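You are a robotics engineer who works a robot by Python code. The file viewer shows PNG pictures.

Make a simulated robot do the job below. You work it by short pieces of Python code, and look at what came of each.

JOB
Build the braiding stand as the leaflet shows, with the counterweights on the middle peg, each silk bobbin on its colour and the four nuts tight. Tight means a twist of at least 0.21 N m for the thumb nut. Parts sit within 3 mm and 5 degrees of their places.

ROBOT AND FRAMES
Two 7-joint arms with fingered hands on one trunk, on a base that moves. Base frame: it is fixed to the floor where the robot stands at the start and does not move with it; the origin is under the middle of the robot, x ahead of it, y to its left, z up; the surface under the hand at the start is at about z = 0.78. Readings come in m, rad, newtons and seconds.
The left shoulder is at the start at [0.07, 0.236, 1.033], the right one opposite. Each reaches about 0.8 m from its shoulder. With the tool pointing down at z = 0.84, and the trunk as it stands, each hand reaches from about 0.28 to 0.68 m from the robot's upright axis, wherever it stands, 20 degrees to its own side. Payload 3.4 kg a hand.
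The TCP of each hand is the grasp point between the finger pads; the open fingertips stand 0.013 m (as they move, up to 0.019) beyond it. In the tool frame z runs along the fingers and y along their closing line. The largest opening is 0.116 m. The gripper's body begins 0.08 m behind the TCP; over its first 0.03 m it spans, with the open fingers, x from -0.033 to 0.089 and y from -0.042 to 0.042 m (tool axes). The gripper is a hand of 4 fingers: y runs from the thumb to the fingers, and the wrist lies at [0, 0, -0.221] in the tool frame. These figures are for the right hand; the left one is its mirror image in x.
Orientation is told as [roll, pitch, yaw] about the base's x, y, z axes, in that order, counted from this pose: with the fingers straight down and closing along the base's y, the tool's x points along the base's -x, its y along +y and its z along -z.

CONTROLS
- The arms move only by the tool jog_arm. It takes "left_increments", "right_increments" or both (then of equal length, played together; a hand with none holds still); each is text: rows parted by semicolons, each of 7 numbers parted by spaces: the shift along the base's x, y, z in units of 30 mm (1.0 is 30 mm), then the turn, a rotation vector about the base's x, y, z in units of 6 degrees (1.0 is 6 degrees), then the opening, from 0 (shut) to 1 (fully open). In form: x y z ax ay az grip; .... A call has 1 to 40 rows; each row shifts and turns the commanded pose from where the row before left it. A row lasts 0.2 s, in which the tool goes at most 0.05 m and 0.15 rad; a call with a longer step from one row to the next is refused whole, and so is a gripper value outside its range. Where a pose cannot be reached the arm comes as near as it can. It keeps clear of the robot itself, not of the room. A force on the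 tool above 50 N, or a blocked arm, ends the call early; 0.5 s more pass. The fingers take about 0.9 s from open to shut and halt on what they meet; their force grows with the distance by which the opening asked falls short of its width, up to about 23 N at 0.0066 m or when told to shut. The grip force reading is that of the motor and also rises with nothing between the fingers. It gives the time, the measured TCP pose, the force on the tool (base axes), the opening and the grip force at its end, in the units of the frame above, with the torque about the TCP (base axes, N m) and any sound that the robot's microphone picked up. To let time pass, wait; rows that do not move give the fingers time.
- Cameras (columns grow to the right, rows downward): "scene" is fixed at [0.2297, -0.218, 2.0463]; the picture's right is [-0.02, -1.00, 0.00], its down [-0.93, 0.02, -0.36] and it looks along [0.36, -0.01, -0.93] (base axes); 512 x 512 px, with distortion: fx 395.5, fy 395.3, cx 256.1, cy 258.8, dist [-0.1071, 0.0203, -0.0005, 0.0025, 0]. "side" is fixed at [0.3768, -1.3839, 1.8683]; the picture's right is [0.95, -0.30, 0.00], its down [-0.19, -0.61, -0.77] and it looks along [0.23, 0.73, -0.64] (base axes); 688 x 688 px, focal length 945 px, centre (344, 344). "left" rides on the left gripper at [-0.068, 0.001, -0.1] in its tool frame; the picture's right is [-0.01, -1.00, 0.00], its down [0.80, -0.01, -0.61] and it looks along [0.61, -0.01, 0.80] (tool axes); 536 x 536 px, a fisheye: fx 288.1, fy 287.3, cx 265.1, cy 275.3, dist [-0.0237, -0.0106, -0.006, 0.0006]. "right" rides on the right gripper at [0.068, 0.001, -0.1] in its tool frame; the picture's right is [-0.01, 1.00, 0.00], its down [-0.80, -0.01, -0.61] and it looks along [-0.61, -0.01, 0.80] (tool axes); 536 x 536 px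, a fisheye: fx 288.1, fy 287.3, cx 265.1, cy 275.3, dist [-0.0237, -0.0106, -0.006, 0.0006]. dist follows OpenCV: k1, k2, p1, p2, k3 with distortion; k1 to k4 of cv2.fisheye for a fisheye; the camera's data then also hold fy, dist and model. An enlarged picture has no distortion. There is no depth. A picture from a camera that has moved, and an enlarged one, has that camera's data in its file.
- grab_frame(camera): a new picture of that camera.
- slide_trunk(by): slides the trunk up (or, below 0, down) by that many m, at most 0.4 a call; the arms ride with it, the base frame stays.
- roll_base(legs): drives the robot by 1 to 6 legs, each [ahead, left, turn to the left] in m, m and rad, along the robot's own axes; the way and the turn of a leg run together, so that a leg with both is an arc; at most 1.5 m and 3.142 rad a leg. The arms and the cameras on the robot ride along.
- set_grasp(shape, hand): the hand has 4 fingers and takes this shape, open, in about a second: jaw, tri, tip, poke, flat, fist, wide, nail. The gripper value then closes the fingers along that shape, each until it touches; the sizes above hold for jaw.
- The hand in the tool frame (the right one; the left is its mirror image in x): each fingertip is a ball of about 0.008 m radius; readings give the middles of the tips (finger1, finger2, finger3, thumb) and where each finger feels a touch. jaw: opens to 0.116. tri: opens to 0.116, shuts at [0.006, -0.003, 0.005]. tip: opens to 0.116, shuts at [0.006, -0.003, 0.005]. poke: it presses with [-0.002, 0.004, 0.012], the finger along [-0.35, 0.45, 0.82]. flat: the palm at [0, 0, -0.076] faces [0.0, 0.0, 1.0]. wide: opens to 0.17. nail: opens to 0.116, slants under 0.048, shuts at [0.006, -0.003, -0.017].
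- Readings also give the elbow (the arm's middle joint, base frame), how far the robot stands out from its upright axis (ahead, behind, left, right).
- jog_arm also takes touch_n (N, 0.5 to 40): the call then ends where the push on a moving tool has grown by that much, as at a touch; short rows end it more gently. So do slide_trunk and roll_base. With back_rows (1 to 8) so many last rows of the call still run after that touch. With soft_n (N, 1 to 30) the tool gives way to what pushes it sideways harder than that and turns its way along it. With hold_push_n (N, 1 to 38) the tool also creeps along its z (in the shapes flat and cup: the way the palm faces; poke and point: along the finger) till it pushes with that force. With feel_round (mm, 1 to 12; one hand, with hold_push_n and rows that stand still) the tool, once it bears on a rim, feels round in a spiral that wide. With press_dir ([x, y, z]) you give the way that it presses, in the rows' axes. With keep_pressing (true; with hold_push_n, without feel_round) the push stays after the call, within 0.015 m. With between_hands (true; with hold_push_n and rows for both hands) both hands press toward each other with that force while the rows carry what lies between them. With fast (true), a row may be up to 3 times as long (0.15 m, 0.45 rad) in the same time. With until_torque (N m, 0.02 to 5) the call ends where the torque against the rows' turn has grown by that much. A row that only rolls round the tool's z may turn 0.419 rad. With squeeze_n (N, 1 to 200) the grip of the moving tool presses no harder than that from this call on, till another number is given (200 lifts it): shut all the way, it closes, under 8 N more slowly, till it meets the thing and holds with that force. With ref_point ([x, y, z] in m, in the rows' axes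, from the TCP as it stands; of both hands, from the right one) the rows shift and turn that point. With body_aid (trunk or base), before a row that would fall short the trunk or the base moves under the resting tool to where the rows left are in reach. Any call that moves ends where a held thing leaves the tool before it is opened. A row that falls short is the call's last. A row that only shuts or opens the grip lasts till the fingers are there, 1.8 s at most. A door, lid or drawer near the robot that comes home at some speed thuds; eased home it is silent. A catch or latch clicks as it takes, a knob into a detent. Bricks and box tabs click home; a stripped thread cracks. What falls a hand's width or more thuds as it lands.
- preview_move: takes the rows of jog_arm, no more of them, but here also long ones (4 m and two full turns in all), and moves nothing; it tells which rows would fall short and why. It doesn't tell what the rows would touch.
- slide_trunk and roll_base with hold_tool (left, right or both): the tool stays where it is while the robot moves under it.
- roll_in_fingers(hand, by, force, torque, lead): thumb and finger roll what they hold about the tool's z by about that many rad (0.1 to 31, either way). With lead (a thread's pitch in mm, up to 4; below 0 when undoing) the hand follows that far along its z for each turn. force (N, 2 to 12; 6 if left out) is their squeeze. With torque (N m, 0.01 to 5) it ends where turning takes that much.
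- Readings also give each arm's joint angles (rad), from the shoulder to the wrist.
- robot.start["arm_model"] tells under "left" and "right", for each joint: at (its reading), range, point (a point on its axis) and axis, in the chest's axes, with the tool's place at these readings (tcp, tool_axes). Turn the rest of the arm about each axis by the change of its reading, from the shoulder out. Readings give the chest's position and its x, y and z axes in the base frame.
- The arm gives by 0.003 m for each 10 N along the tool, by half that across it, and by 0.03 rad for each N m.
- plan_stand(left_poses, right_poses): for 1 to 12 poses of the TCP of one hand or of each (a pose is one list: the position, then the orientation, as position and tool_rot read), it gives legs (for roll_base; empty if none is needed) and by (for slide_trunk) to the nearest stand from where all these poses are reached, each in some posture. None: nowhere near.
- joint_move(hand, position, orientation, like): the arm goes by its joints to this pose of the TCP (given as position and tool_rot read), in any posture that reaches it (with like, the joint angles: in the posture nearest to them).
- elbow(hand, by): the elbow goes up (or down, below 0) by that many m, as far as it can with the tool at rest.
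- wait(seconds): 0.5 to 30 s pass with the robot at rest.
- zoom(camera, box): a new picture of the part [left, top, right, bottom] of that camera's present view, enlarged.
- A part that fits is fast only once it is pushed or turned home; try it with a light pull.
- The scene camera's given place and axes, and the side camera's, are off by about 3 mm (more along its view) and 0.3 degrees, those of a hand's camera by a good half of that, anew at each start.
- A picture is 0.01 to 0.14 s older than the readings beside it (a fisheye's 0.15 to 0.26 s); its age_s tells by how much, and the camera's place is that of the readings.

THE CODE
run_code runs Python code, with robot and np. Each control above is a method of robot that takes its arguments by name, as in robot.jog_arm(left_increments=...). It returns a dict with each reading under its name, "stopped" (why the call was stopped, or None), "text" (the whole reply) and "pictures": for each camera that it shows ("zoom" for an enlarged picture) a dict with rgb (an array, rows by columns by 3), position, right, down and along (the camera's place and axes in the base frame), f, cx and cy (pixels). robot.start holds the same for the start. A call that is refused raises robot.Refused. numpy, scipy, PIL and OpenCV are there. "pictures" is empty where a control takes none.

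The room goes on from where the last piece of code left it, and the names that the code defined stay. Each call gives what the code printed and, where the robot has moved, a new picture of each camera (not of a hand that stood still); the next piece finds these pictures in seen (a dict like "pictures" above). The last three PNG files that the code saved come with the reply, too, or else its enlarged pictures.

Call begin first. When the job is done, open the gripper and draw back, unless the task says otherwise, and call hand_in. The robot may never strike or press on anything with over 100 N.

Request:
begin()

```text
The code runs in /workdir/runs/start0.
time: 0.0
left_position: [0.5588, 0.2002, 1.1133]
left_tool_rot: [0.0, -0.001, 0.0]
left_contact_force: [0.2, -0.5, -0.1]
left_moment: [0.02, -0.01, 0.0]
left_finger_gap: 0.1159
left_grip_force: 0.0
left_shape: jaw
left_fingertips: [[-0.0192, 0.0669, 0.005], [0.0192, 0.0665, 0.0055], [0.0185, -0.0662, 0.0043], [-0.0184, -0.066, 0.0052]]
left_joint angles: [2.238, 0.188, -1.976, 0.517, -1.016, 2.009, -1.253]
left_elbow: [0.2924, 0.262, 1.1957]
right_position: [0.5276, -0.236, 1.13]
right_tool_rot: [-0.001, -0.001, -0.002]
right_contact_force: [0.6, 0.1, 0.4]
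right_moment: [0.0, -0.01, 0.03]
right_finger_gap: 0.1158
right_grip_force: 0.1
right_shape: jaw
right_fingertips: [[0.0191, 0.0663, 0.0057], [-0.0187, 0.0655, 0.0045], [-0.019, -0.0656, 0.0051], [0.0189, -0.0662, 0.0053]]
right_joint angles: [2.346, 0.377, -1.988, 0.777, -0.993, 2.009, 1.948]
right_elbow: [0.267, -0.3151, 1.208]
trunk travel left (down, up): [-0.54, 0.4]
robot x, y, heading: [-0.0008, -0.0013, 0.0]
stands out: [0.654, 0.263, 0.331, 0.384]
chest position: [0.0033, -0.0001, 1.0334]
chest axes: [[1.0, 0.0, -0.0033], [0.0, 1.0, 0.0002], [0.0033, -0.0002, 1.0]]
at 0 s; pictures: scene, right, left, side
```

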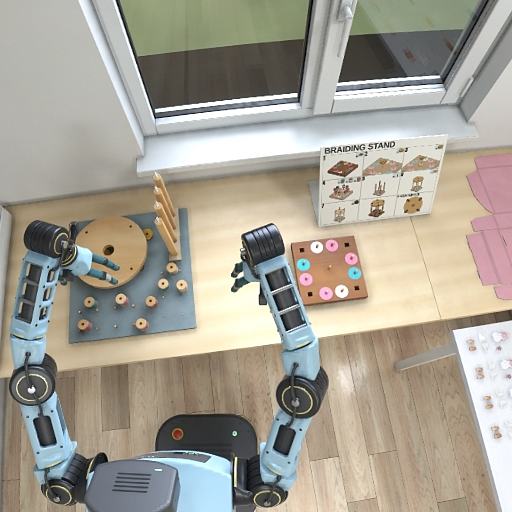

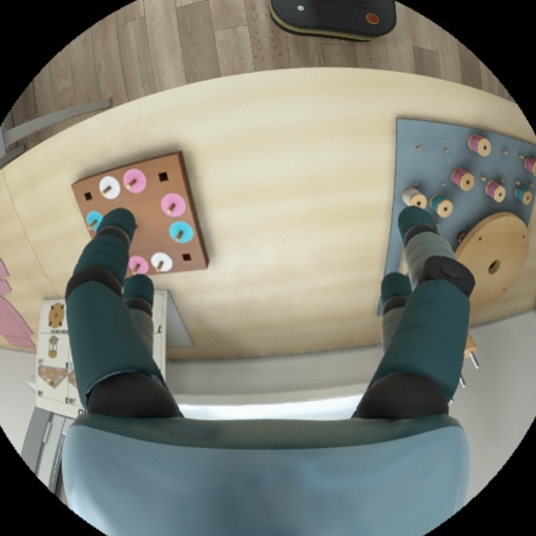

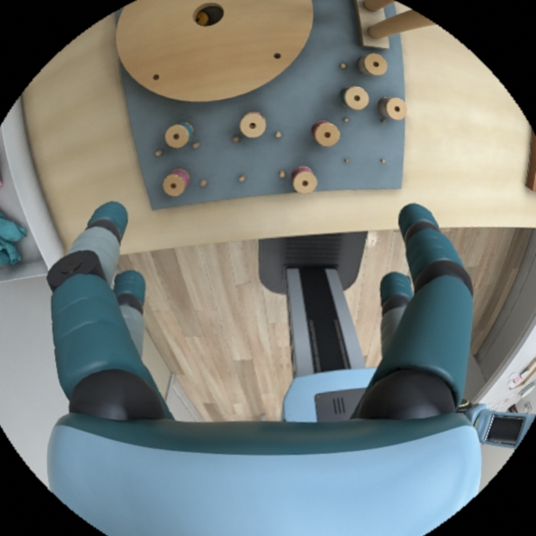

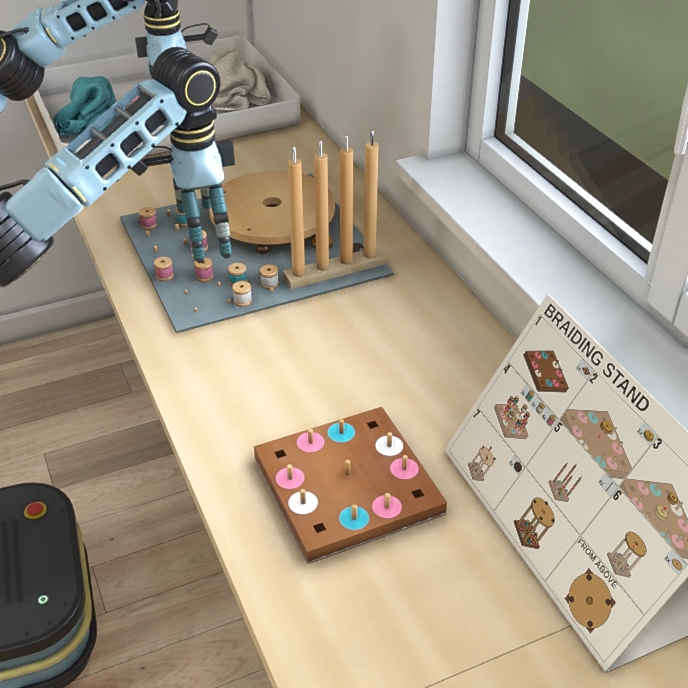

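```python
from PIL import Image
import json
def save(p,name):
    Image.fromarray(np.asarray(p['rgb'] if isinstance(p,dict) else p).astype(np.uint8)).save(name)
z=robot.zoom(camera='scene',box=[310,125,455,235]); save(z['pictures']['zoom'],'a.png')
print({k:v for k,v in z['pictures']['zoom'].items() if k!='rgb'}, z['pictures']['zoom']['rgb'].shape)
z=robot.zoom(camera='side',box=[440,290,688,680]); save(z['pictures']['zoom'],'b.png')
z=robot.zoom(camera='side',box=[110,110,410,340]); save(z['pictures']['zoom'],'c.png')
print(robot.start.keys()); print(robot.start['arm_model'])
```

```text
{'position': array([ 0.2297, -0.218 ,  2.0463]), 'right': array([-0.0214, -0.9998,  0.    ]), 'down': array([-0.9322,  0.0199, -0.3615]), 'along': array([ 0.3614, -0.0077, -0.9324]), 'f': 1332.2, 'cx': -182.0, 'cy': 530.0, 'age_s': 0.045} (512, 512, 3)
dict_keys(['stopped', 'text', 'time', 'left_position', 'left_tool_rot', 'left_contact_force', 'left_moment', 'left_finger_gap', 'left_grip_force', 'left_shape', 'left_fingertips', 'left_joint angles', 'left_elbow', 'right_position', 'right_tool_rot', 'right_contact_force', 'right_moment', 'right_finger_gap', 'right_grip_force', 'right_shape', 'right_fingertips', 'right_joint angles', 'right_elbow', 'trunk travel left (down, up)', 'robot x, y, heading', 'stands out', 'chest position', 'chest axes', 'pictures', 'arm_model'])
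{'left': {'at': [2.23751, 0.18919, -1.97606, 0.51697, -1.01648, 2.00887, -1.25297], 'range': [[-1.15192, 2.96706], [-0.40143, 2.56563], [-2.56563, 2.56563], [0.03491, 2.51327], [-2.86234, 2.86234], [-2.00713, 2.00713], [-3.00197, 3.00197]], 'point': [[0.0666, 0.1694, 0.0003], [0.0666, 0.2363, 0.0003], [0.1298, 0.2518, 0.0503], [0.2881, 0.2619, 0.1613], [0.3728, 0.2596, 0.2168], [0.5497, 0.2013, 0.3056], [0.5501, 0.2013, 0.2506]], 'axis': [[0.0, -1.0, 0.0002], [-0.621, 0.0002, 0.7838], [-0.7699, -0.1882, -0.6098], [0.5126, 0.387, -0.7665], [-0.8572, 0.2826, -0.4305], [0.3123, 0.95, 0.0018], [-0.0073, 0.0005, 1.0]], 'slides': [False, False, False, False, False, False, False], 'tcp': [0.5513, 0.2012, 0.0842], 'tool_axes': [[-1.0, -0.0003, -0.0073], [-0.0003, 1.0, -0.0005], [0.0073, -0.0005, -1.0]]}, 'right': {'at': [2.34642, 0.37647, -1.98863, 0.7758, -0.99257, 2.00922, 1.94726], 'range': [[-1.15192, 2.96706], [-0.40143, 2.56563], [-2.56563, 2.56563], [0.03491, 2.51327], [-2.86234, 2.86234], [-2.00713, 2.00713], [-3.00197, 3.00197]], 'point': [[0.0666, -0.169, 0.0003], [0.0666, -0.2359, 0.0004], [0.1209, -0.266, 0.054], [0.2626, -0.312, 0.1776], [0.3467, -0.3045, 0.2335], [0.52, -0.2357, 0.3221], [0.5203, -0.2358, 0.2671]], 'axis': [[0.0, -1.0, 0.0002], [0.7025, -0.0002, -0.7116], [0.6618, -0.3675, 0.6534], [-0.5359, 0.3776, 0.7551], [0.8395, 0.3329, 0.4293], [-0.3676, 0.93, -0.0022], [0.0058, -0.0001, -1.0]], 'slides': [False, False, False, False, False, False, False], 'tcp': [0.5213, -0.2358, 0.1006], 'tool_axes': [[-1.0, 0.0, -0.0058], [0.0, 1.0, -0.0001], [0.0058, -0.0001, -1.0]]}}
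at 0 s; pictures: a.png, b.png, c.png
```

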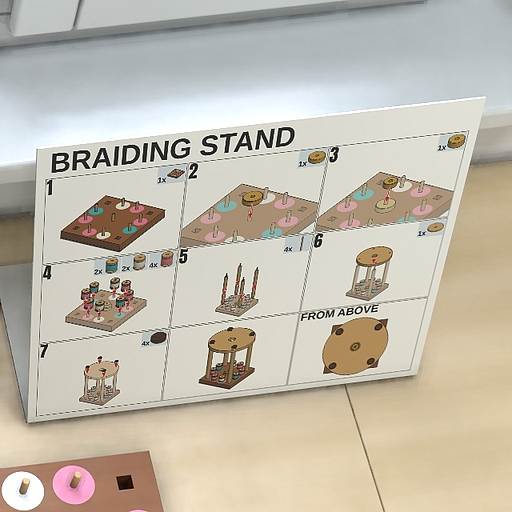

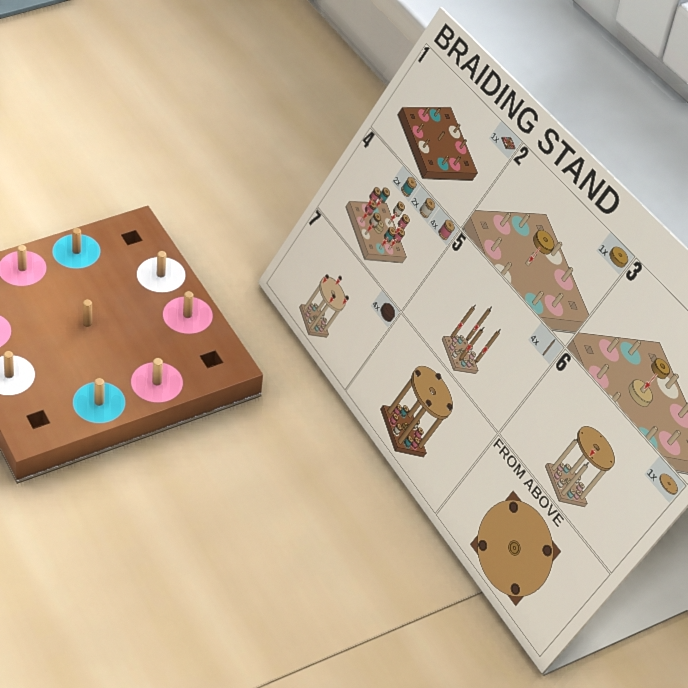

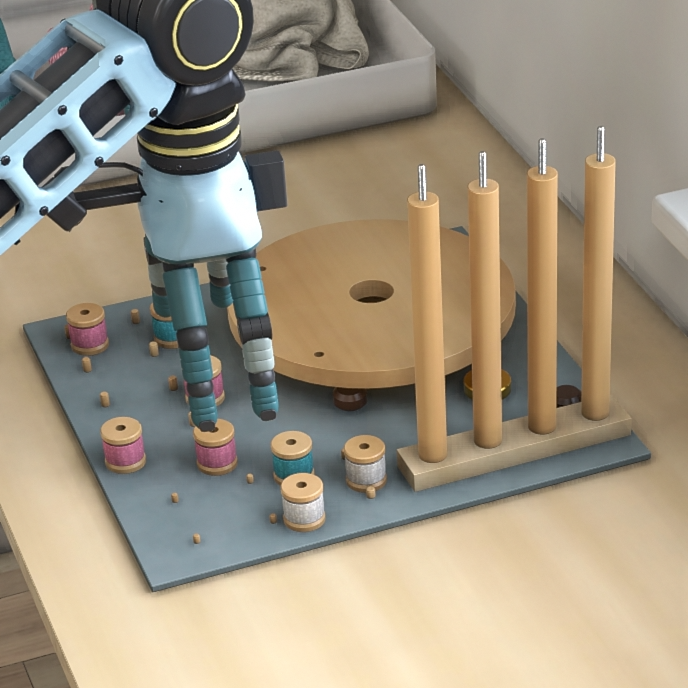

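```python
ims=[]
for b in [[318,155,366,203],[356,148,404,196],[396,142,444,190],[318,185,366,233],[356,180,404,228],[390,175,438,223]]:
    z=robot.zoom(camera='scene',box=b); ims.append(z['pictures']['zoom']['rgb'])
save(np.vstack([np.hstack(ims[:3]),np.hstack(ims[3:])]),'a.png')
ims=[]
for b in [[500,330,615,445],[545,385,660,500],[470,375,585,490],[590,445,688,560]]:
    z=robot.zoom(camera='side',box=b); ims.append(z['pictures']['zoom']['rgb'])
print([i.shape for i in ims])
save(np.vstack([np.hstack(ims[:2]),np.hstack(ims[2:])]),'b.png')
z=robot.zoom(camera='scene',box=[55,165,235,345]); save(z['pictures']['zoom'],'c.png')
```

```text
[(688, 688, 3), (688, 688, 3), (688, 688, 3), (688, 688, 3)]
at 0 s; pictures: a.png, b.png, c.png
```

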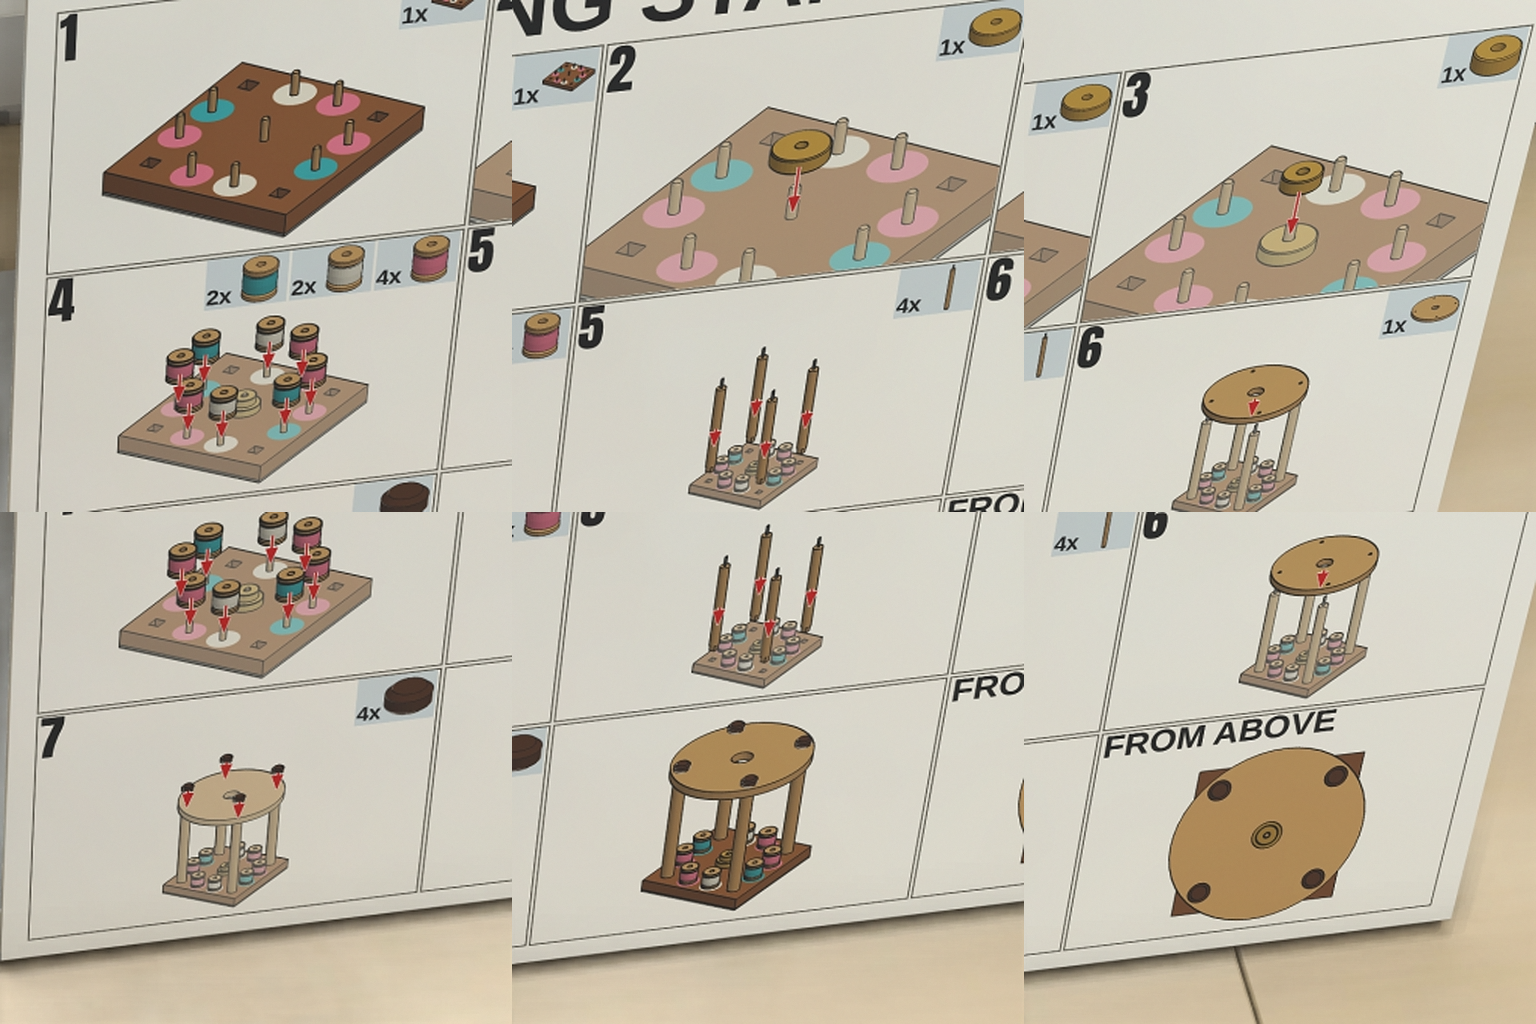

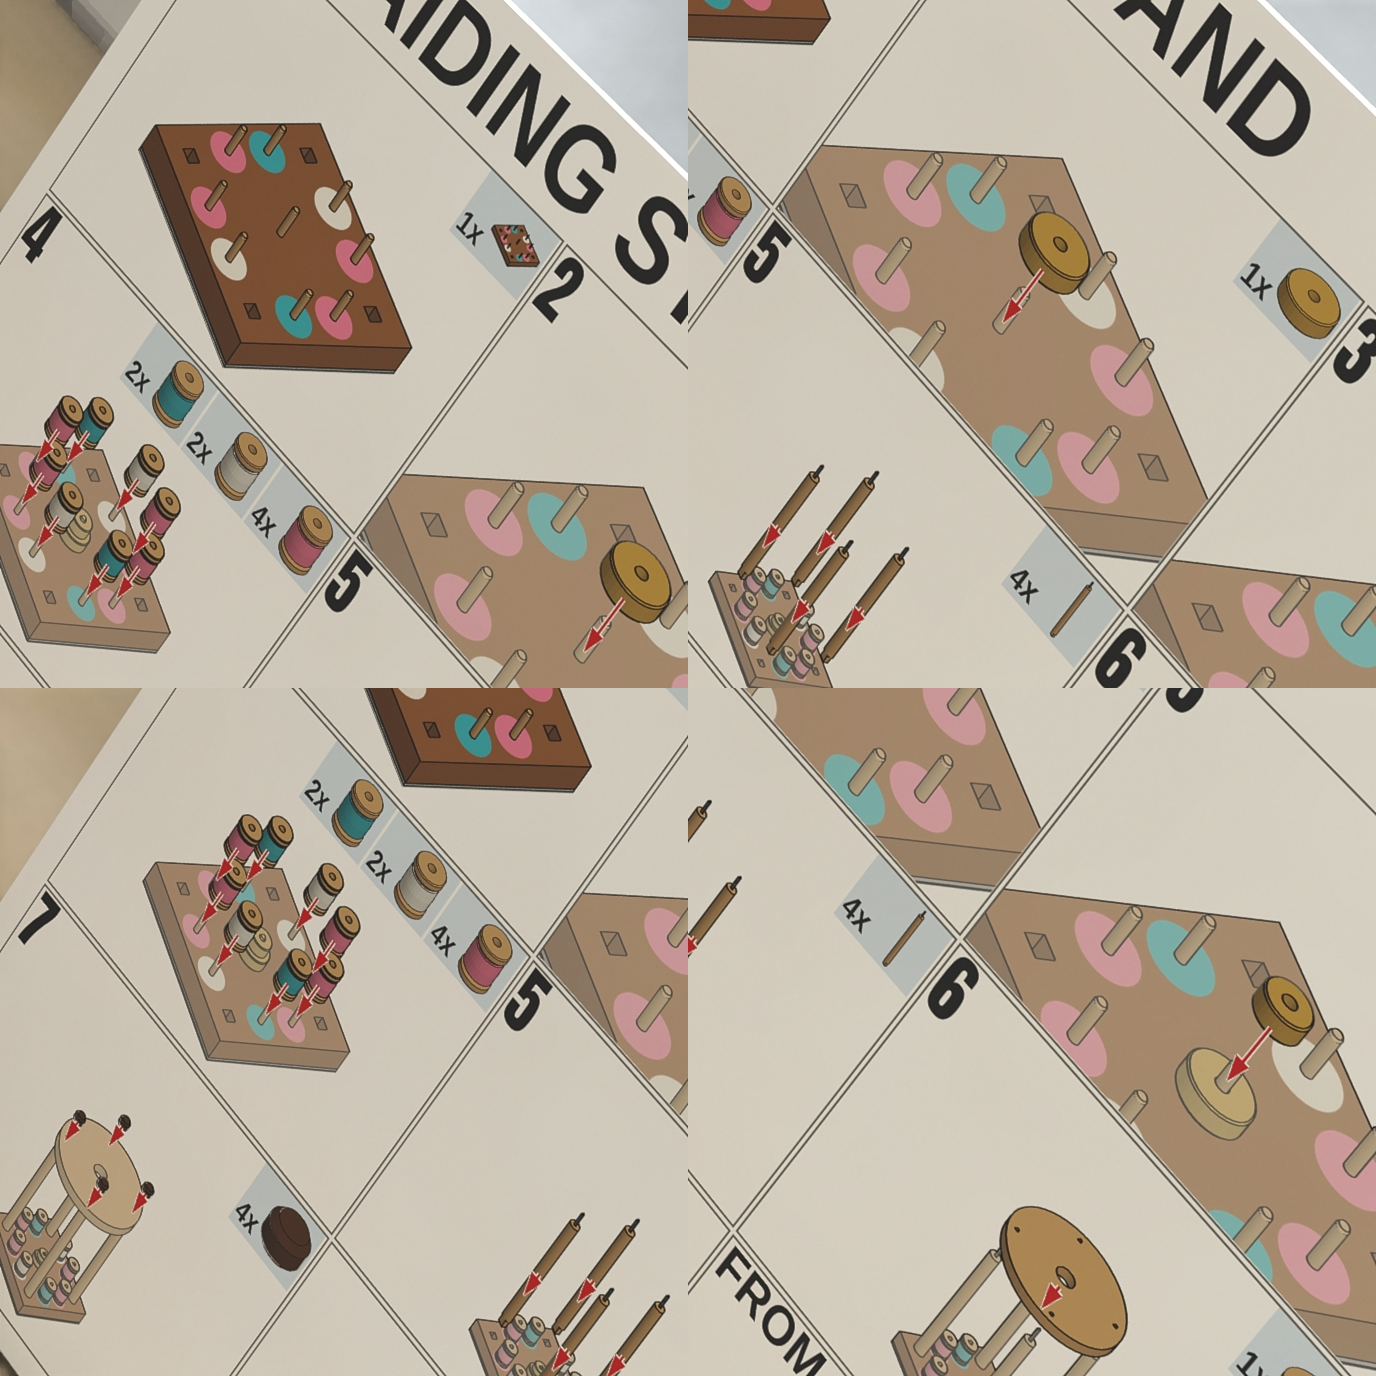

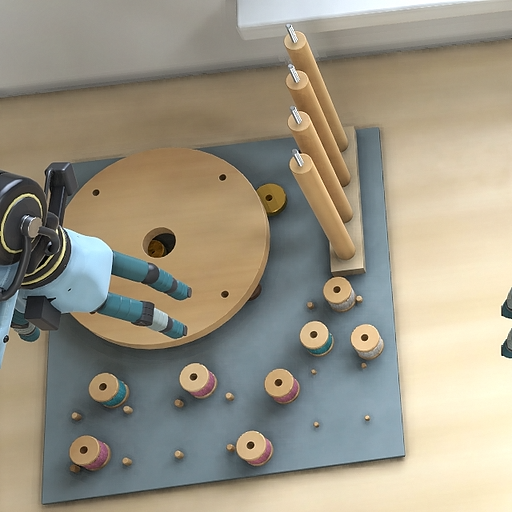

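```python
import cv2
from scipy.spatial.transform import Rotation as Ro
np.set_printoptions(precision=4,suppress=True,linewidth=160)
def meta(p): return {k:v for k,v in p.items() if k!='rgb'}
for c in robot.start['pictures']: print(c,meta(robot.start['pictures'][c]))
def ray(p,u,v):
    fx=p['f']; fy=p.get('fy',fx)
    x=(u-p['cx'])/fx; y=(v-p['cy'])/fy
    if p.get('dist') is not None:
        K=np.array([[fx,0,p['cx']],[0,fy,p['cy']],[0,0,1.]]); D=np.array(p['dist'],float)
        pts=np.array([[[u,v]]],float)
        if 'fish' in str(p.get('model','')): x,y=cv2.fisheye.undistortPoints(pts,K,D[:4])[0,0]
        else: x,y=cv2.undistortPoints(pts,K,D)[0,0]
    d=np.array(p['right'])*x+np.array(p['down'])*y+np.array(p['along'])
    return np.array(p['position'],float),d/np.linalg.norm(d)
def onz(p,u,v,z):
    o,d=ray(p,u,v); return o+d*(z-o[2])/d[2]
def proj(p,P):
    P=np.atleast_2d(np.array(P,float))-np.array(p['position'])
    c=np.stack([P@np.array(p['right']),P@np.array(p['down']),P@np.array(p['along'])],1)
    fx=p['f']; fy=p.get('fy',fx)
    if p.get('dist') is not None:
        K=np.array([[fx,0,p['cx']],[0,fy,p['cy']],[0,0,1.]]); D=np.array(p['dist'],float)
        if 'fish' in str(p.get('model','')): r=cv2.fisheye.projectPoints(c[None],np.zeros(3),np.zeros(3),K,D[:4])[0][0]
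        else: r=cv2.projectPoints(c,np.zeros(3),np.zeros(3),K,D)[0][:,0]
    else: r=np.stack([p['cx']+fx*c[:,0]/c[:,2],p['cy']+fy*c[:,1]/c[:,2]],1)
    return r[0] if len(r)==1 else r
def tri(obs):
    A=np.zeros((3,3)); b=np.zeros(3); rs=[]
    for p,u,v in obs:
        o,d=ray(p,u,v); M=np.eye(3)-np.outer(d,d); A+=M; b+=M@o; rs.append((M,o))
    X=np.linalg.solve(A,b); return X,[round(float(np.linalg.norm(M@(X-o)))*1000,2) for M,o in rs]
def zoom(cam,box): return robot.zoom(camera=cam,box=[float(x) for x in box])['pictures']['zoom']
zs=zoom('scene',[285,222,375,312]); save(zs,'a.png')
zd=zoom('side',[245,385,455,575]); save(zd,'b.png')
S0=robot.start['pictures']
print(onz(S0['scene'],329,269,0.80),onz(S0['scene'],108,250,0.80),onz(S0['scene'],195,328,0.78),onz(S0['scene'],70,343,0.78),onz(S0['scene'],187,208,0.78))
print(onz(S0['scene'],200,354,0.78),onz(S0['scene'],440,319,0.78))
zl=zoom('left',[110,0,420,220]); save(zl,'c.png')
```

```text
scene {'position': array([ 0.2297, -0.218 ,  2.0463]), 'right': array([-0.0214, -0.9998,  0.    ]), 'down': array([-0.9322,  0.0199, -0.3615]), 'along': array([ 0.3614, -0.0077, -0.9324]), 'f': 395.5, 'cx': 256.1, 'cy': 258.8, 'fy': 395.3, 'dist': array([-0.1071,  0.0203, -0.0005,  0.0025,  0.    ]), 'model': 'radial', 'age_s': 0.045}
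right {'position': array([ 0.4608, -0.2366,  1.2299]), 'right': array([0.0092, 1.    , 0.0004]), 'down': array([ 0.7951, -0.0076,  0.6064]), 'along': array([ 0.6064, -0.0052, -0.7952]), 'f': 288.1, 'cx': 265.1, 'cy': 275.3, 'fy': 287.3, 'dist': array([-0.0237, -0.0106, -0.006 ,  0.0006]), 'model': 'fisheye', 'age_s': 0.246}
left {'position': array([0.627 , 0.201 , 1.2154]), 'right': array([ 0.0082, -1.    , -0.0006]), 'down': array([-0.7955, -0.0068,  0.606 ]), 'along': array([-0.606 , -0.0045, -0.7955]), 'f': 288.1, 'cx': 265.1, 'cy': 275.3, 'fy': 287.3, 'dist': array([-0.0237, -0.0106, -0.006 ,  0.0006]), 'model': 'fisheye', 'age_s': 0.2}
side {'position': array([ 0.3768, -1.3839,  1.8683]), 'right': array([ 0.9534, -0.3016,  0.    ]), 'down': array([-0.1941, -0.6136, -0.7654]), 'along': array([ 0.2309,  0.7297, -0.6436]), 'f': 945.1, 'cx': 344.0, 'cy': 344.0, 'age_s': 0.051}
[ 0.6708 -0.472   0.8   ] [0.7564 0.2851 0.8   ] [ 0.4845 -0.0255  0.78  ] [0.4382 0.3866 0.78  ] [0.924  0.0187 0.78  ]
[ 0.4007 -0.0436  0.78  ] [ 0.4932 -0.8326  0.78  ]
at 0 s; pictures: a.png, b.png, c.png
```

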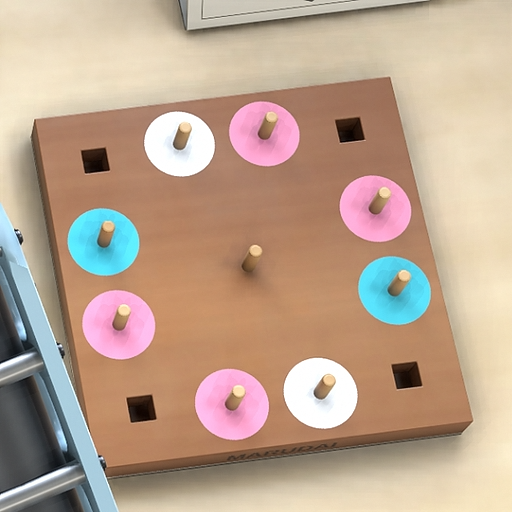

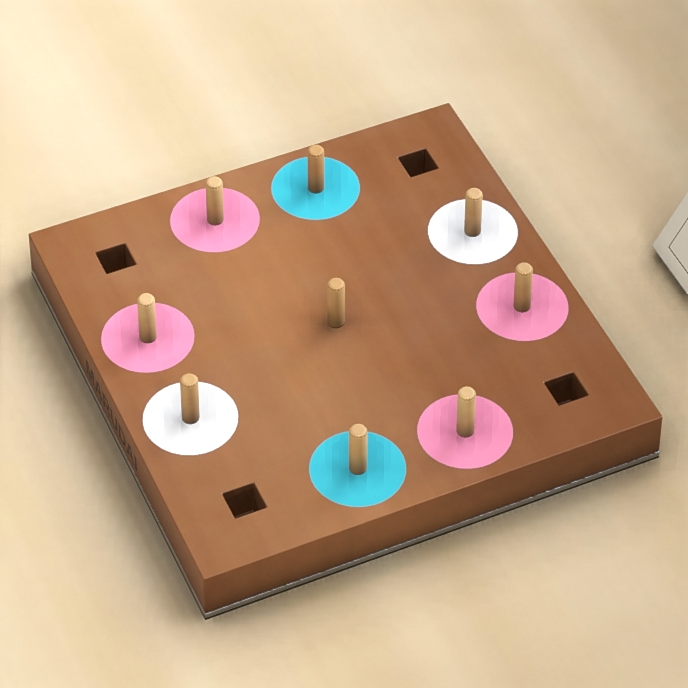

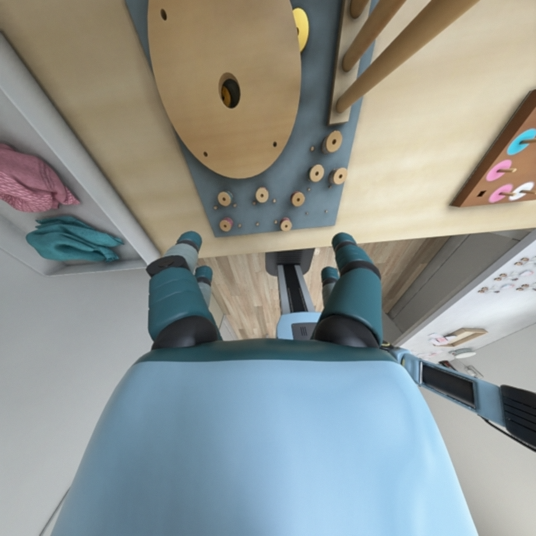

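```python
print(meta(zl))
prs={'c':((255,251),(336,284)),'wF':((185,128),(474,193)),'pF':((271,118),(524,268)),'pR':((384,193),(467,392)),'tR':((403,276),(358,430)),
'wN':((328,380),(189,379)),'pN':((238,391),(146,298)),'pL':((123,311),(214,183)),'tL':((108,228),(316,150)),
'sFL':((95,160),(418,162)),'sFR':((350,130),(566,388)),'sNR':((407,375),(245,500)),'sNL':((141,408),(116,258)),
'cFL':((35,119),(449,103)),'cFR':((390,77),(661,418)),'cNR':((472,420),(204,578))}
B0={}
for k,(a,b) in prs.items():
    X,r=tri([(zs,*a),(zd,*b)]); B0[k]=X; print(k,X,r)
za=zoom('scene',[55,165,235,345]); zb=zoom('side',[110,110,410,340])
prs={'leg1top':((296,152),(421,165)),'leg2top':((293,109),(482,152)),'leg3':((291,67),(542,139)),'leg4':((289,25),(601,127)),
'disc':((159,243),(371,291)),'hole':((225,294),(319,354)),'bW1':((337,290),(365,445)),'bW2':((364,337),(302,485)),'bT':((314,335),(291,442)),'bP1':((279,383),(213,431)),'bP2':((252,445),(121,429)),'bP4':((86,451),(85,312)),'W':((270,197),(487,378)),
'matNR':((405,457),(153,588)),'matFR':((379,127),(650,456))}
for k,(a,b) in prs.items():
    X,r=tri([(za,*a),(zb,*b)]); B0[k]=X; print(k,X,r)
```

```text
{'position': array([0.627 , 0.201 , 1.2154]), 'right': array([ 0.0082, -1.    , -0.0006]), 'down': array([-0.7955, -0.0068,  0.606 ]), 'along': array([-0.606 , -0.0045, -0.7955]), 'f': 125.0, 'cx': 267.8, 'cy': 267.8, 'age_s': 0.2}
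c [ 0.6702 -0.4701  0.8324] [1.38, 1.38]
wF [ 0.7488 -0.4354  0.8329] [1.54, 1.54]
pF [ 0.7543 -0.4871  0.8329] [1.67, 1.67]
pR [ 0.7048 -0.549   0.8332] [1.65, 1.65]
tR [ 0.6531 -0.5544  0.8326] [1.55, 1.55]
wN [ 0.5914 -0.5046  0.8326] [1.52, 1.52]
pN [ 0.5859 -0.4528  0.8328] [1.45, 1.45]
pL [ 0.6355 -0.391   0.8315] [1.39, 1.39]
tL [ 0.6869 -0.3856  0.8323] [1.86, 1.86]
sFL [ 0.7395 -0.3841  0.8074] [1.26, 1.26]
sFR [ 0.756  -0.5398  0.808 ] [1.56, 1.56]
sNR [ 0.601  -0.5567  0.8076] [1.68, 1.68]
sNL [ 0.5844 -0.4009  0.8069] [1.39, 1.39]
cFL [ 0.7675 -0.3494  0.807 ] [1.32, 1.32]
cFR [ 0.7905 -0.5681  0.8073] [1.19, 1.19]
cNR [ 0.5731 -0.5911  0.8074] [1.45, 1.45]
leg1top [0.7371 0.0472 1.075 ] [1.05, 1.05]
leg2top [0.787  0.0539 1.0744] [1.15, 1.15]
leg3 [0.8369 0.0595 1.0746] [1.19, 1.19]
leg4 [0.8875 0.0652 1.0746] [0.4, 0.4]
disc [0.7427 0.2716 0.8324] [1.02, 1.02]
hole [0.6745 0.1848 0.8325] [0.77, 0.77]
bW1 [0.6812 0.0533 0.8234] [1.77, 1.77]
bW2 [0.6207 0.0181 0.8213] [0.79, 0.79]
bT [0.6245 0.0775 0.8224] [1.25, 1.25]
bP1 [0.5666 0.115  0.8209] [0.87, 0.87]
bP2 [0.4937 0.1402 0.8216] [0.8, 0.8]
bP4 [0.4913 0.3287 0.8235] [1.63, 1.63]
W [0.8159 0.1504 0.8011] [0.64, 0.64]
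matNR [ 0.4854 -0.0297  0.7836] [2.35, 2.35]
matFR [0.9221 0.0191 0.7843] [0.01, 0.01]
at 0 s; pictures: 019_zoom.png, 020_zoom.png
```

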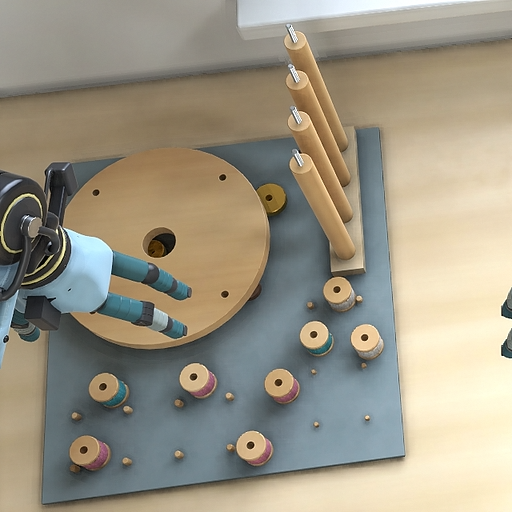

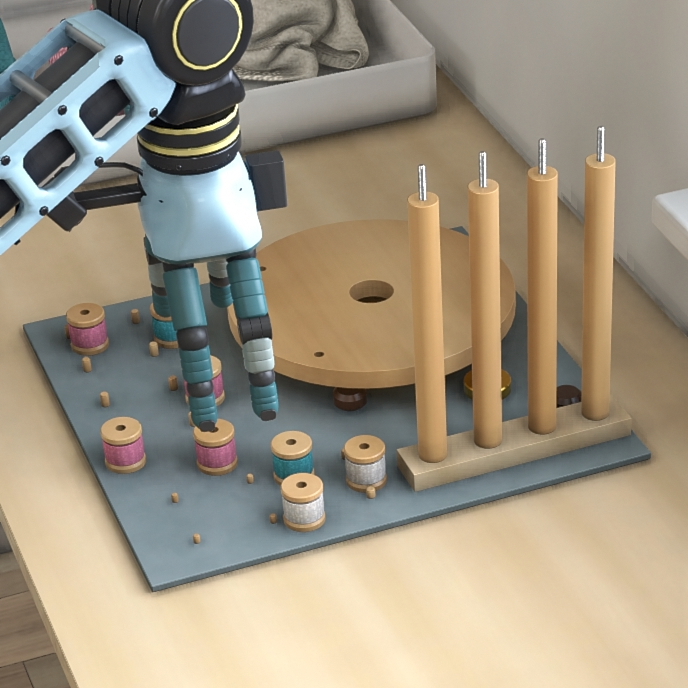

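```python
R0=np.diag([-1.,1,-1])
ST=dict(robot.start)
GR={'left':1.0,'right':1.0}
def Rof(rot): return Ro.from_euler('xyz',rot).as_matrix()@R0
def rotof(R): return Ro.from_matrix(R@R0.T).as_euler('xyz')
def Rd(r=0,p=0,y=0): return Rof(np.radians([r,p,y]))
def upd(r):
    global LAST
    LAST=r
    for k,v in r.items():
        if k not in('pictures',): ST[k]=v
    return r
def pos(h): return np.array(ST[h+'_position'],float)
def ori(h): return Rof(ST[h+'_tool_rot'])
def rep(h,r=None):
    r=r or ST
    print(h[0].upper(),'t',r['time'],'p',np.array(r[h+'_position']),'rot',np.round(np.degrees(r[h+'_tool_rot']),1),'F',r[h+'_contact_force'],'M',r[h+'_moment'],'gap',r[h+'_finger_gap'],'gf',r[h+'_grip_force'],'STOP:' if r.get('stopped') else '',r.get('stopped') or '')
def rowtxt(rows): return '; '.join(' '.join('%.5f'%x for x in r) for r in rows)
def mkrows(dp,drv,g,step=0.03,astep=0.12,n=None,ease=False):
    dp=np.array(dp,float); drv=np.array(drv,float)
    if n is None: n=max(1,int(np.ceil(max(np.linalg.norm(dp)/step,np.linalg.norm(drv)/astep)-1e-9)))
    return [list(dp/n/0.03)+list(np.degrees(drv)/n/6)+[g] for i in range(n)]
def jog(h,rows,**kw):
    r=upd(robot.jog_arm(**{h+'_increments':rowtxt(rows)},**kw)); GR[h]=rows[-1][6]; return r
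def delta(h,p,R):
    dp=np.zeros(3) if p is None else np.array(p,float)-pos(h)
    drv=np.zeros(3) if R is None else Ro.from_matrix(R@ori(h).T).as_rotvec()
    return dp,drv
def prev(h,p=None,R=None):
    dp,drv=delta(h,p,R)
    return robot.preview_move(**{h+'_increments':rowtxt(mkrows(dp,drv,GR[h],step=0.05,astep=0.15))})['text']
def go(h,p=None,R=None,g=None,step=0.03,astep=0.12,q=False,**kw):
    dp,drv=delta(h,p,R); g=GR[h] if g is None else g
    rows=mkrows(dp,drv,g,step,astep)
    while rows:
        r=jog(h,rows[:40],**kw); rows=rows[40:]
        if r['stopped']: break
    if not q or r['stopped']: rep(h)
    return r
def rel(h,d,g=None,step=0.03,rv=(0,0,0),q=False,**kw):
    g=GR[h] if g is None else g
    r=jog(h,mkrows(d,np.radians(rv),g,step),**kw)
    if not q or r['stopped']: rep(h)
    return r
print(prev('left',[0.42,0.25,1.05],Rd(0,0,0)))
print(prev('left',[0.42,0.25,1.05],Rd(0,0,180-1)))
print(prev('left',[0.42,0.25,1.05],Rd(0,0,90)))
print(prev('left',[0.42,0.25,1.05],Rd(0,0,-90)))
print(onz(S0['scene'],205,414,0.25),onz(S0['scene'],205,414,0.3))
r=go('left',[0.40,0.25,1.05],Rd(0,0,0))
print(r['text'])
```

```text
every row is in reach
left fingertips at the last pose, as now bent (base frame): [[0.437, 0.317, 1.046], [0.399, 0.317, 1.045], [0.399, 0.185, 1.046], [0.437, 0.185, 1.046]]
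every row is in reach
left fingertips at the last pose, as now bent (base frame): [[0.398, 0.186, 1.046], [0.436, 0.185, 1.046], [0.438, 0.317, 1.046], [0.4, 0.318, 1.046]]
every row is in reach
left fingertips at the last pose, as now bent (base frame): [[0.352, 0.27, 1.045], [0.352, 0.232, 1.045], [0.484, 0.232, 1.045], [0.484, 0.27, 1.045]]
every row is in reach
left fingertips at the last pose, as now bent (base frame): [[0.484, 0.232, 1.045], [0.484, 0.27, 1.045], [0.352, 0.269, 1.045], [0.352, 0.231, 1.045]]
[0.2145 0.0029 0.25  ] [ 0.2149 -0.0032  0.3   ]
L t 1.8 p [0.3995 0.25   1.051 ] rot [ 0.1 -0.1  0. ] F [0.5, 0.4, 0.6] M [0.01, 0.02, 0.0] gap 0.1159 gf 0.0  
time: 1.8
left_position: [0.3995, 0.25, 1.051]
left_tool_rot: [0.001, -0.002, 0.0]
left_contact_force: [0.5, 0.4, 0.6]
left_moment: [0.01, 0.02, 0.0]
left_finger_gap: 0.1159
left_grip_force: 0.0
left_shape: jaw
left_fingertips: [[-0.0192, 0.0669, 0.005], [0.0192, 0.0665, 0.0055], [0.0185, -0.0662, 0.0043], [-0.0184, -0.066, 0.0052]]
left_joint angles: [2.522, 0.955, -1.958, 1.796, -0.969, 1.852, -0.749]
left_elbow: [0.1805, 0.4437, 1.1696]
right_position: [0.5285, -0.2349, 1.1299]
right_tool_rot: [-0.001, 0.001, -0.002]
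right_contact_force: [0.2, -1.1, -0.5]
right_moment: [0.0, 0.02, 0.05]
right_finger_gap: 0.1158
right_grip_force: 0.1
right_shape: jaw
right_fingertips: [[0.0191, 0.0663, 0.0057], [-0.0187, 0.0655, 0.0045], [-0.019, -0.0656, 0.0051], [0.0189, -0.0662, 0.0053]]
right_joint angles: [2.344, 0.374, -1.99, 0.768, -0.993, 2.011, 1.944]
right_elbow: [0.2667, -0.3093, 1.208]
left joints allow a turn about the tool's z of: [2.269, -3.84]
trunk travel left (down, up): [-0.54, 0.4]
robot x, y, heading: [-0.0008, -0.0013, 0.0]
stands out: [0.576, 0.263, 0.517, 0.382]
chest position: [0.0032, 0.001, 1.0334]
chest axes: [[1.0, 0.0, -0.0027], [0.0, 1.0, -0.0003], [0.0027, 0.0003, 1.0]]
at 2 s; pictures: scene, left, side
```

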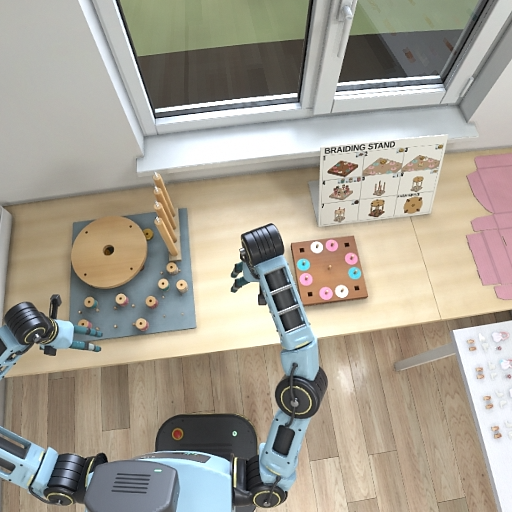

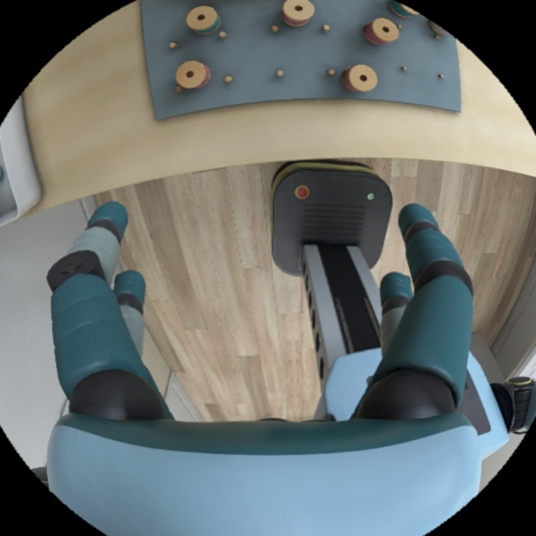

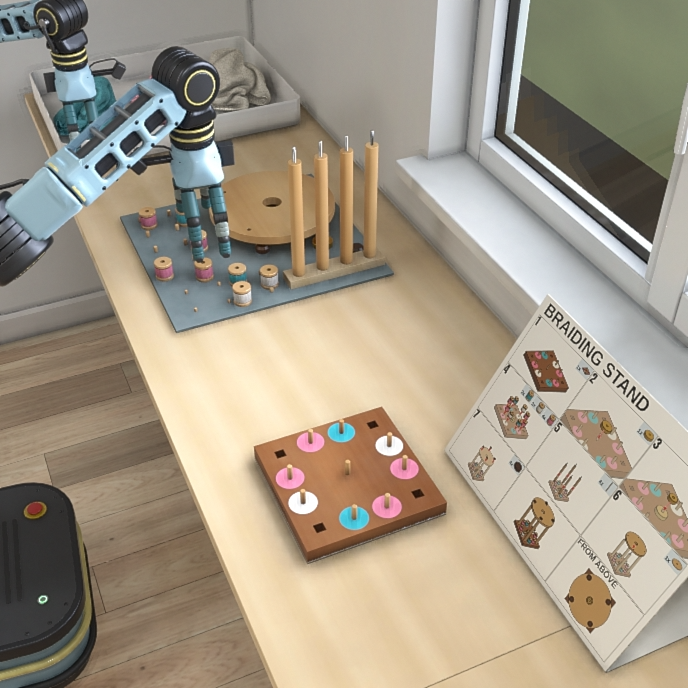

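```python
za=zoom('scene',[60,200,200,340]); save(za,'a.png')
go('left',None,Rd(0,0,90))
go('left',None,Rd(0,0,179))
def Rw(rv,R): return Ro.from_rotvec(np.radians(rv)).as_matrix()@R
Rl=Rw([0,-30,0],Rd(0,0,180)); print(Rl)
print(prev('left',[0.42,0.25,0.88],Rl))
print(ST['left_joint angles'],ST['left_elbow'])
```

```text
L t 5.8 p [0.3978 0.2509 1.0505] rot [-0.1  0.1 90. ] F [0.6, 0.3, -0.1] M [-0.02, -0.01, 0.02] gap 0.1159 gf 0.1  
L t 8.9 p [0.3977 0.2508 1.05  ] rot [  0.1  -0.3 179. ] F [-0.1, -0.4, 0.1] M [-0.03, -0.03, 0.03] gap 0.1159 gf 0.0  
[[ 0.866 -0.     0.5  ]
 [-0.    -1.     0.   ]
 [ 0.5   -0.    -0.866]]
every row is in reach
left fingertips at the last pose, as now bent (base frame): [[0.406, 0.184, 0.866], [0.439, 0.184, 0.885], [0.439, 0.316, 0.885], [0.406, 0.316, 0.866]]
[2.67, 0.913, -2.15, 1.799, -0.899, 1.784, 2.32] [0.1678, 0.437, 1.1913]
at 9 s; pictures: scene, left, side, a.png
```

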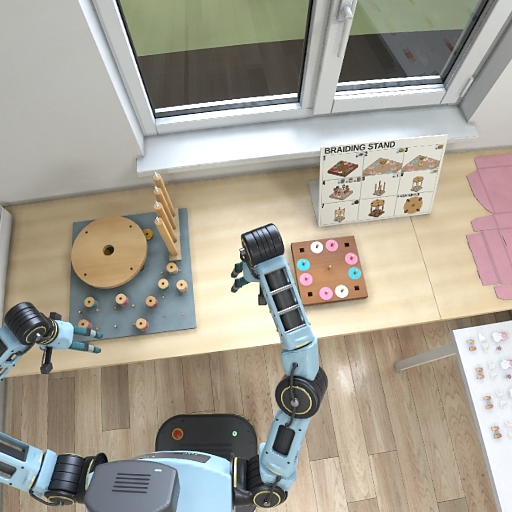

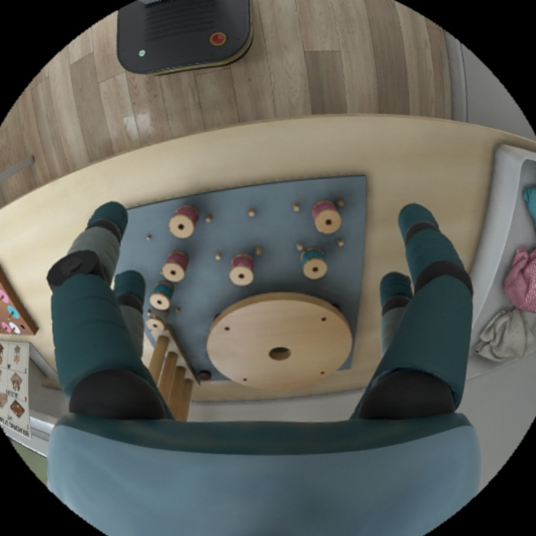

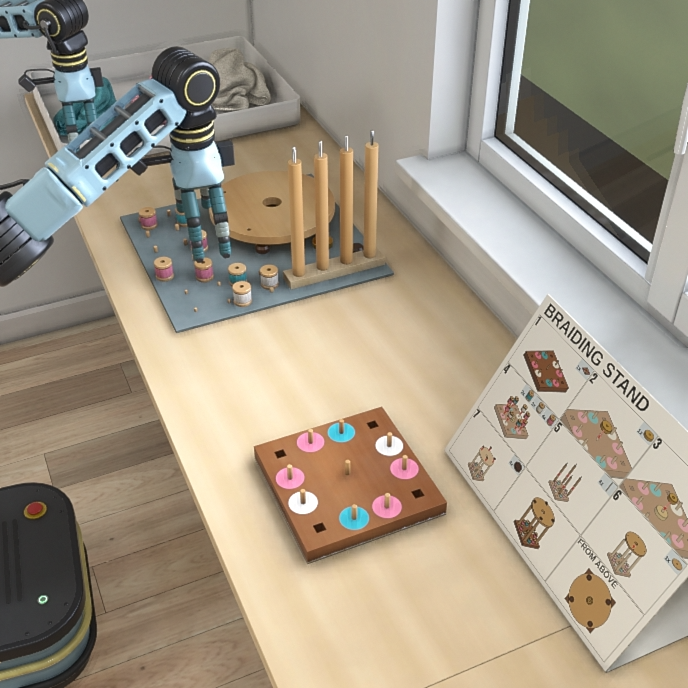

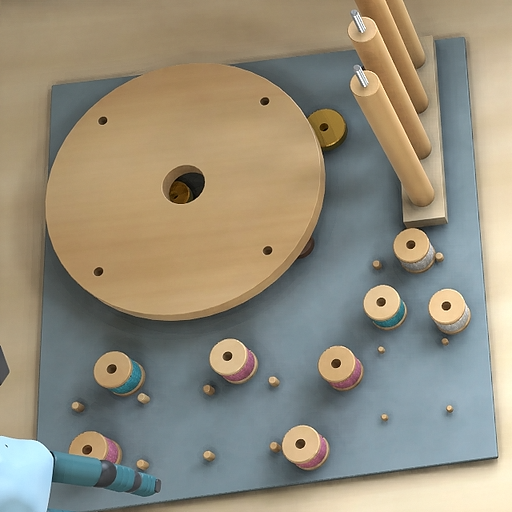

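```python
go('left',[0.41,0.25,0.93],Rl)
go('left',[0.42,0.245,0.845],Rl,step=0.02)
def zat(cam,P,half,p=None):
    p=p or robot.grab_frame(camera=cam)['pictures'][cam]
    u,v=proj(p,P); n=p['rgb'].shape[0]
    l=min(max(u-half,0),n-2*half); t=min(max(v-half,0),n-2*half)
    return zoom(cam,[l,t,l+2*half,t+2*half])
zl1=zat('left',[0.74,0.27,0.80],110); save(np.rot90(zl1['rgb'],2),'a.png'); print(meta(zl1))
```

```text
L t 10.4 p [0.4099 0.2488 0.9314] rot [  -0.1   30.4 -180. ] F [0.0, 0.3, -0.4] M [-0.02, -0.01, 0.0] gap 0.1159 gf 0.1  
L t 12.7 p [0.42   0.2485 0.8459] rot [  -0.1   30.  -179.9] F [-0.2, 0.5, -0.8] M [-0.02, 0.02, 0.01] gap 0.1159 gf 0.0  
{'position': array([0.3092, 0.246 , 0.8967]), 'right': array([-0.0081,  1.    , -0.0038]), 'down': array([0.3861, 0.0066, 0.9224]), 'along': array([ 0.9224,  0.0061, -0.3862]), 'f': 577.5, 'cx': 229.7, 'cy': 134.0, 'age_s': 0.188}
at 13 s; pictures: scene, left, side, a.png
```

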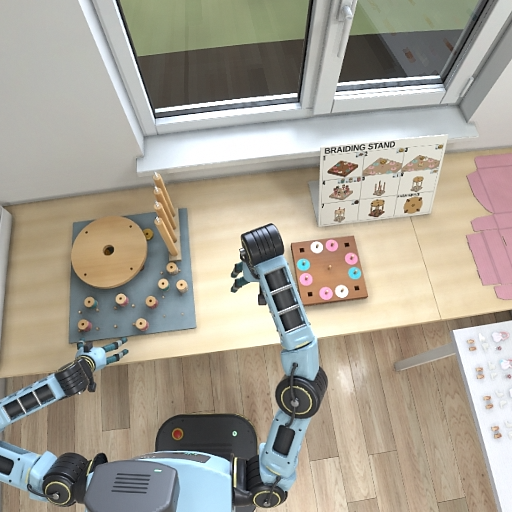

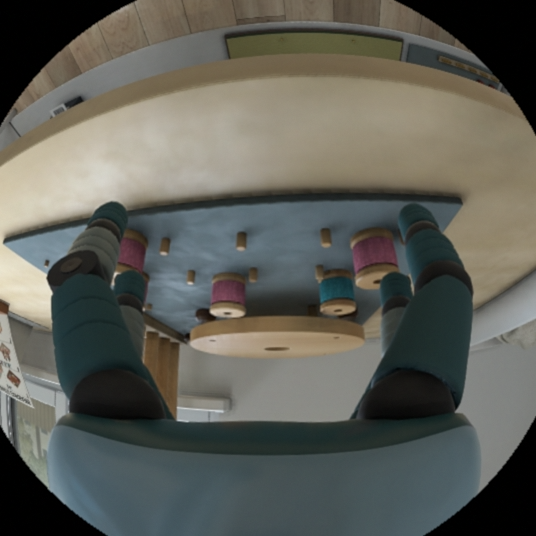

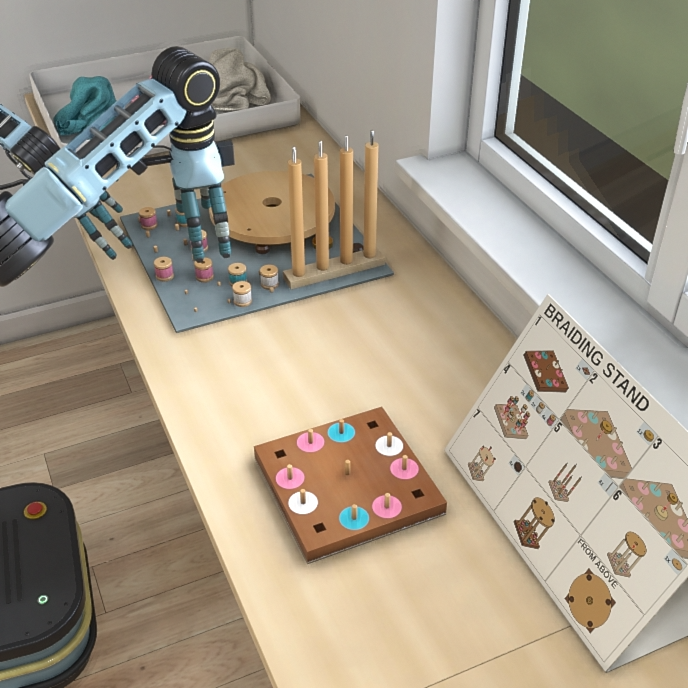

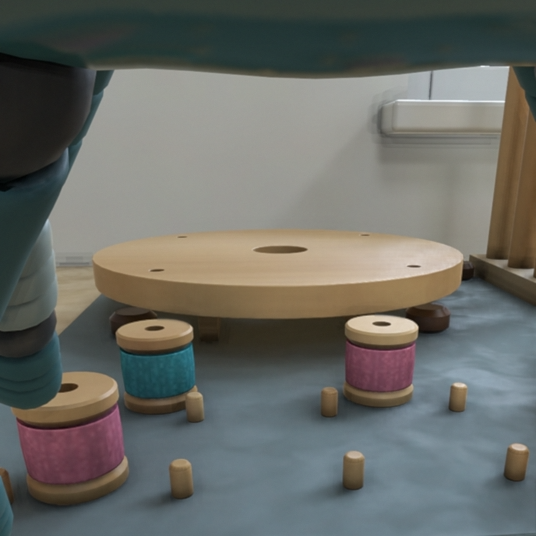

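```python
Rl=Rw([0,-48,0],Rd(0,0,180))
print(prev('left',[0.42,0.245,0.825],Rl))
go('left',[0.42,0.245,0.825],Rl,step=0.02)
zl2=zat('left',[0.74,0.27,0.80],65); save(np.rot90(zl2['rgb'],2),'a.png'); print(meta(zl2))
def bright(im,g=0.6): return (255*(np.asarray(im)/255.)**g).astype(np.uint8)
save(cv2.resize(bright(np.rot90(zl2['rgb'],2)),None,fx=2,fy=2,interpolation=cv2.INTER_CUBIC),'a.png')
```

```text
left hand would fall short: row 1, 2, 3 (row 1: joint 4 at its end (1 is at the shoulder); short by 0.006 m and 0.087 rad; the last pose is in reach with the trunk moved by 0.1 m; with body_aid the robot looks for a place from which the rows are in reach)
left fingertips at the last pose, as now bent (base frame): [[0.411, 0.176, 0.805], [0.436, 0.176, 0.833], [0.436, 0.308, 0.833], [0.411, 0.308, 0.805]]
L t 13.2 p [0.4207 0.247  0.8417] rot [  -0.2   31.3 -179.9] F [0.2, 0.1, 0.6] M [0.02, -0.03, 0.0] gap 0.1159 gf 0.1  
{'position': array([0.3097, 0.2474, 0.8927]), 'right': array([-0.0089,  1.    , -0.0043]), 'down': array([0.3649, 0.0072, 0.9311]), 'along': array([ 0.9311,  0.0067, -0.3649]), 'f': 1096.0, 'cx': 213.9, 'cy': 72.9, 'age_s': 0.173}
at 13 s; pictures: scene, side, a.png
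```

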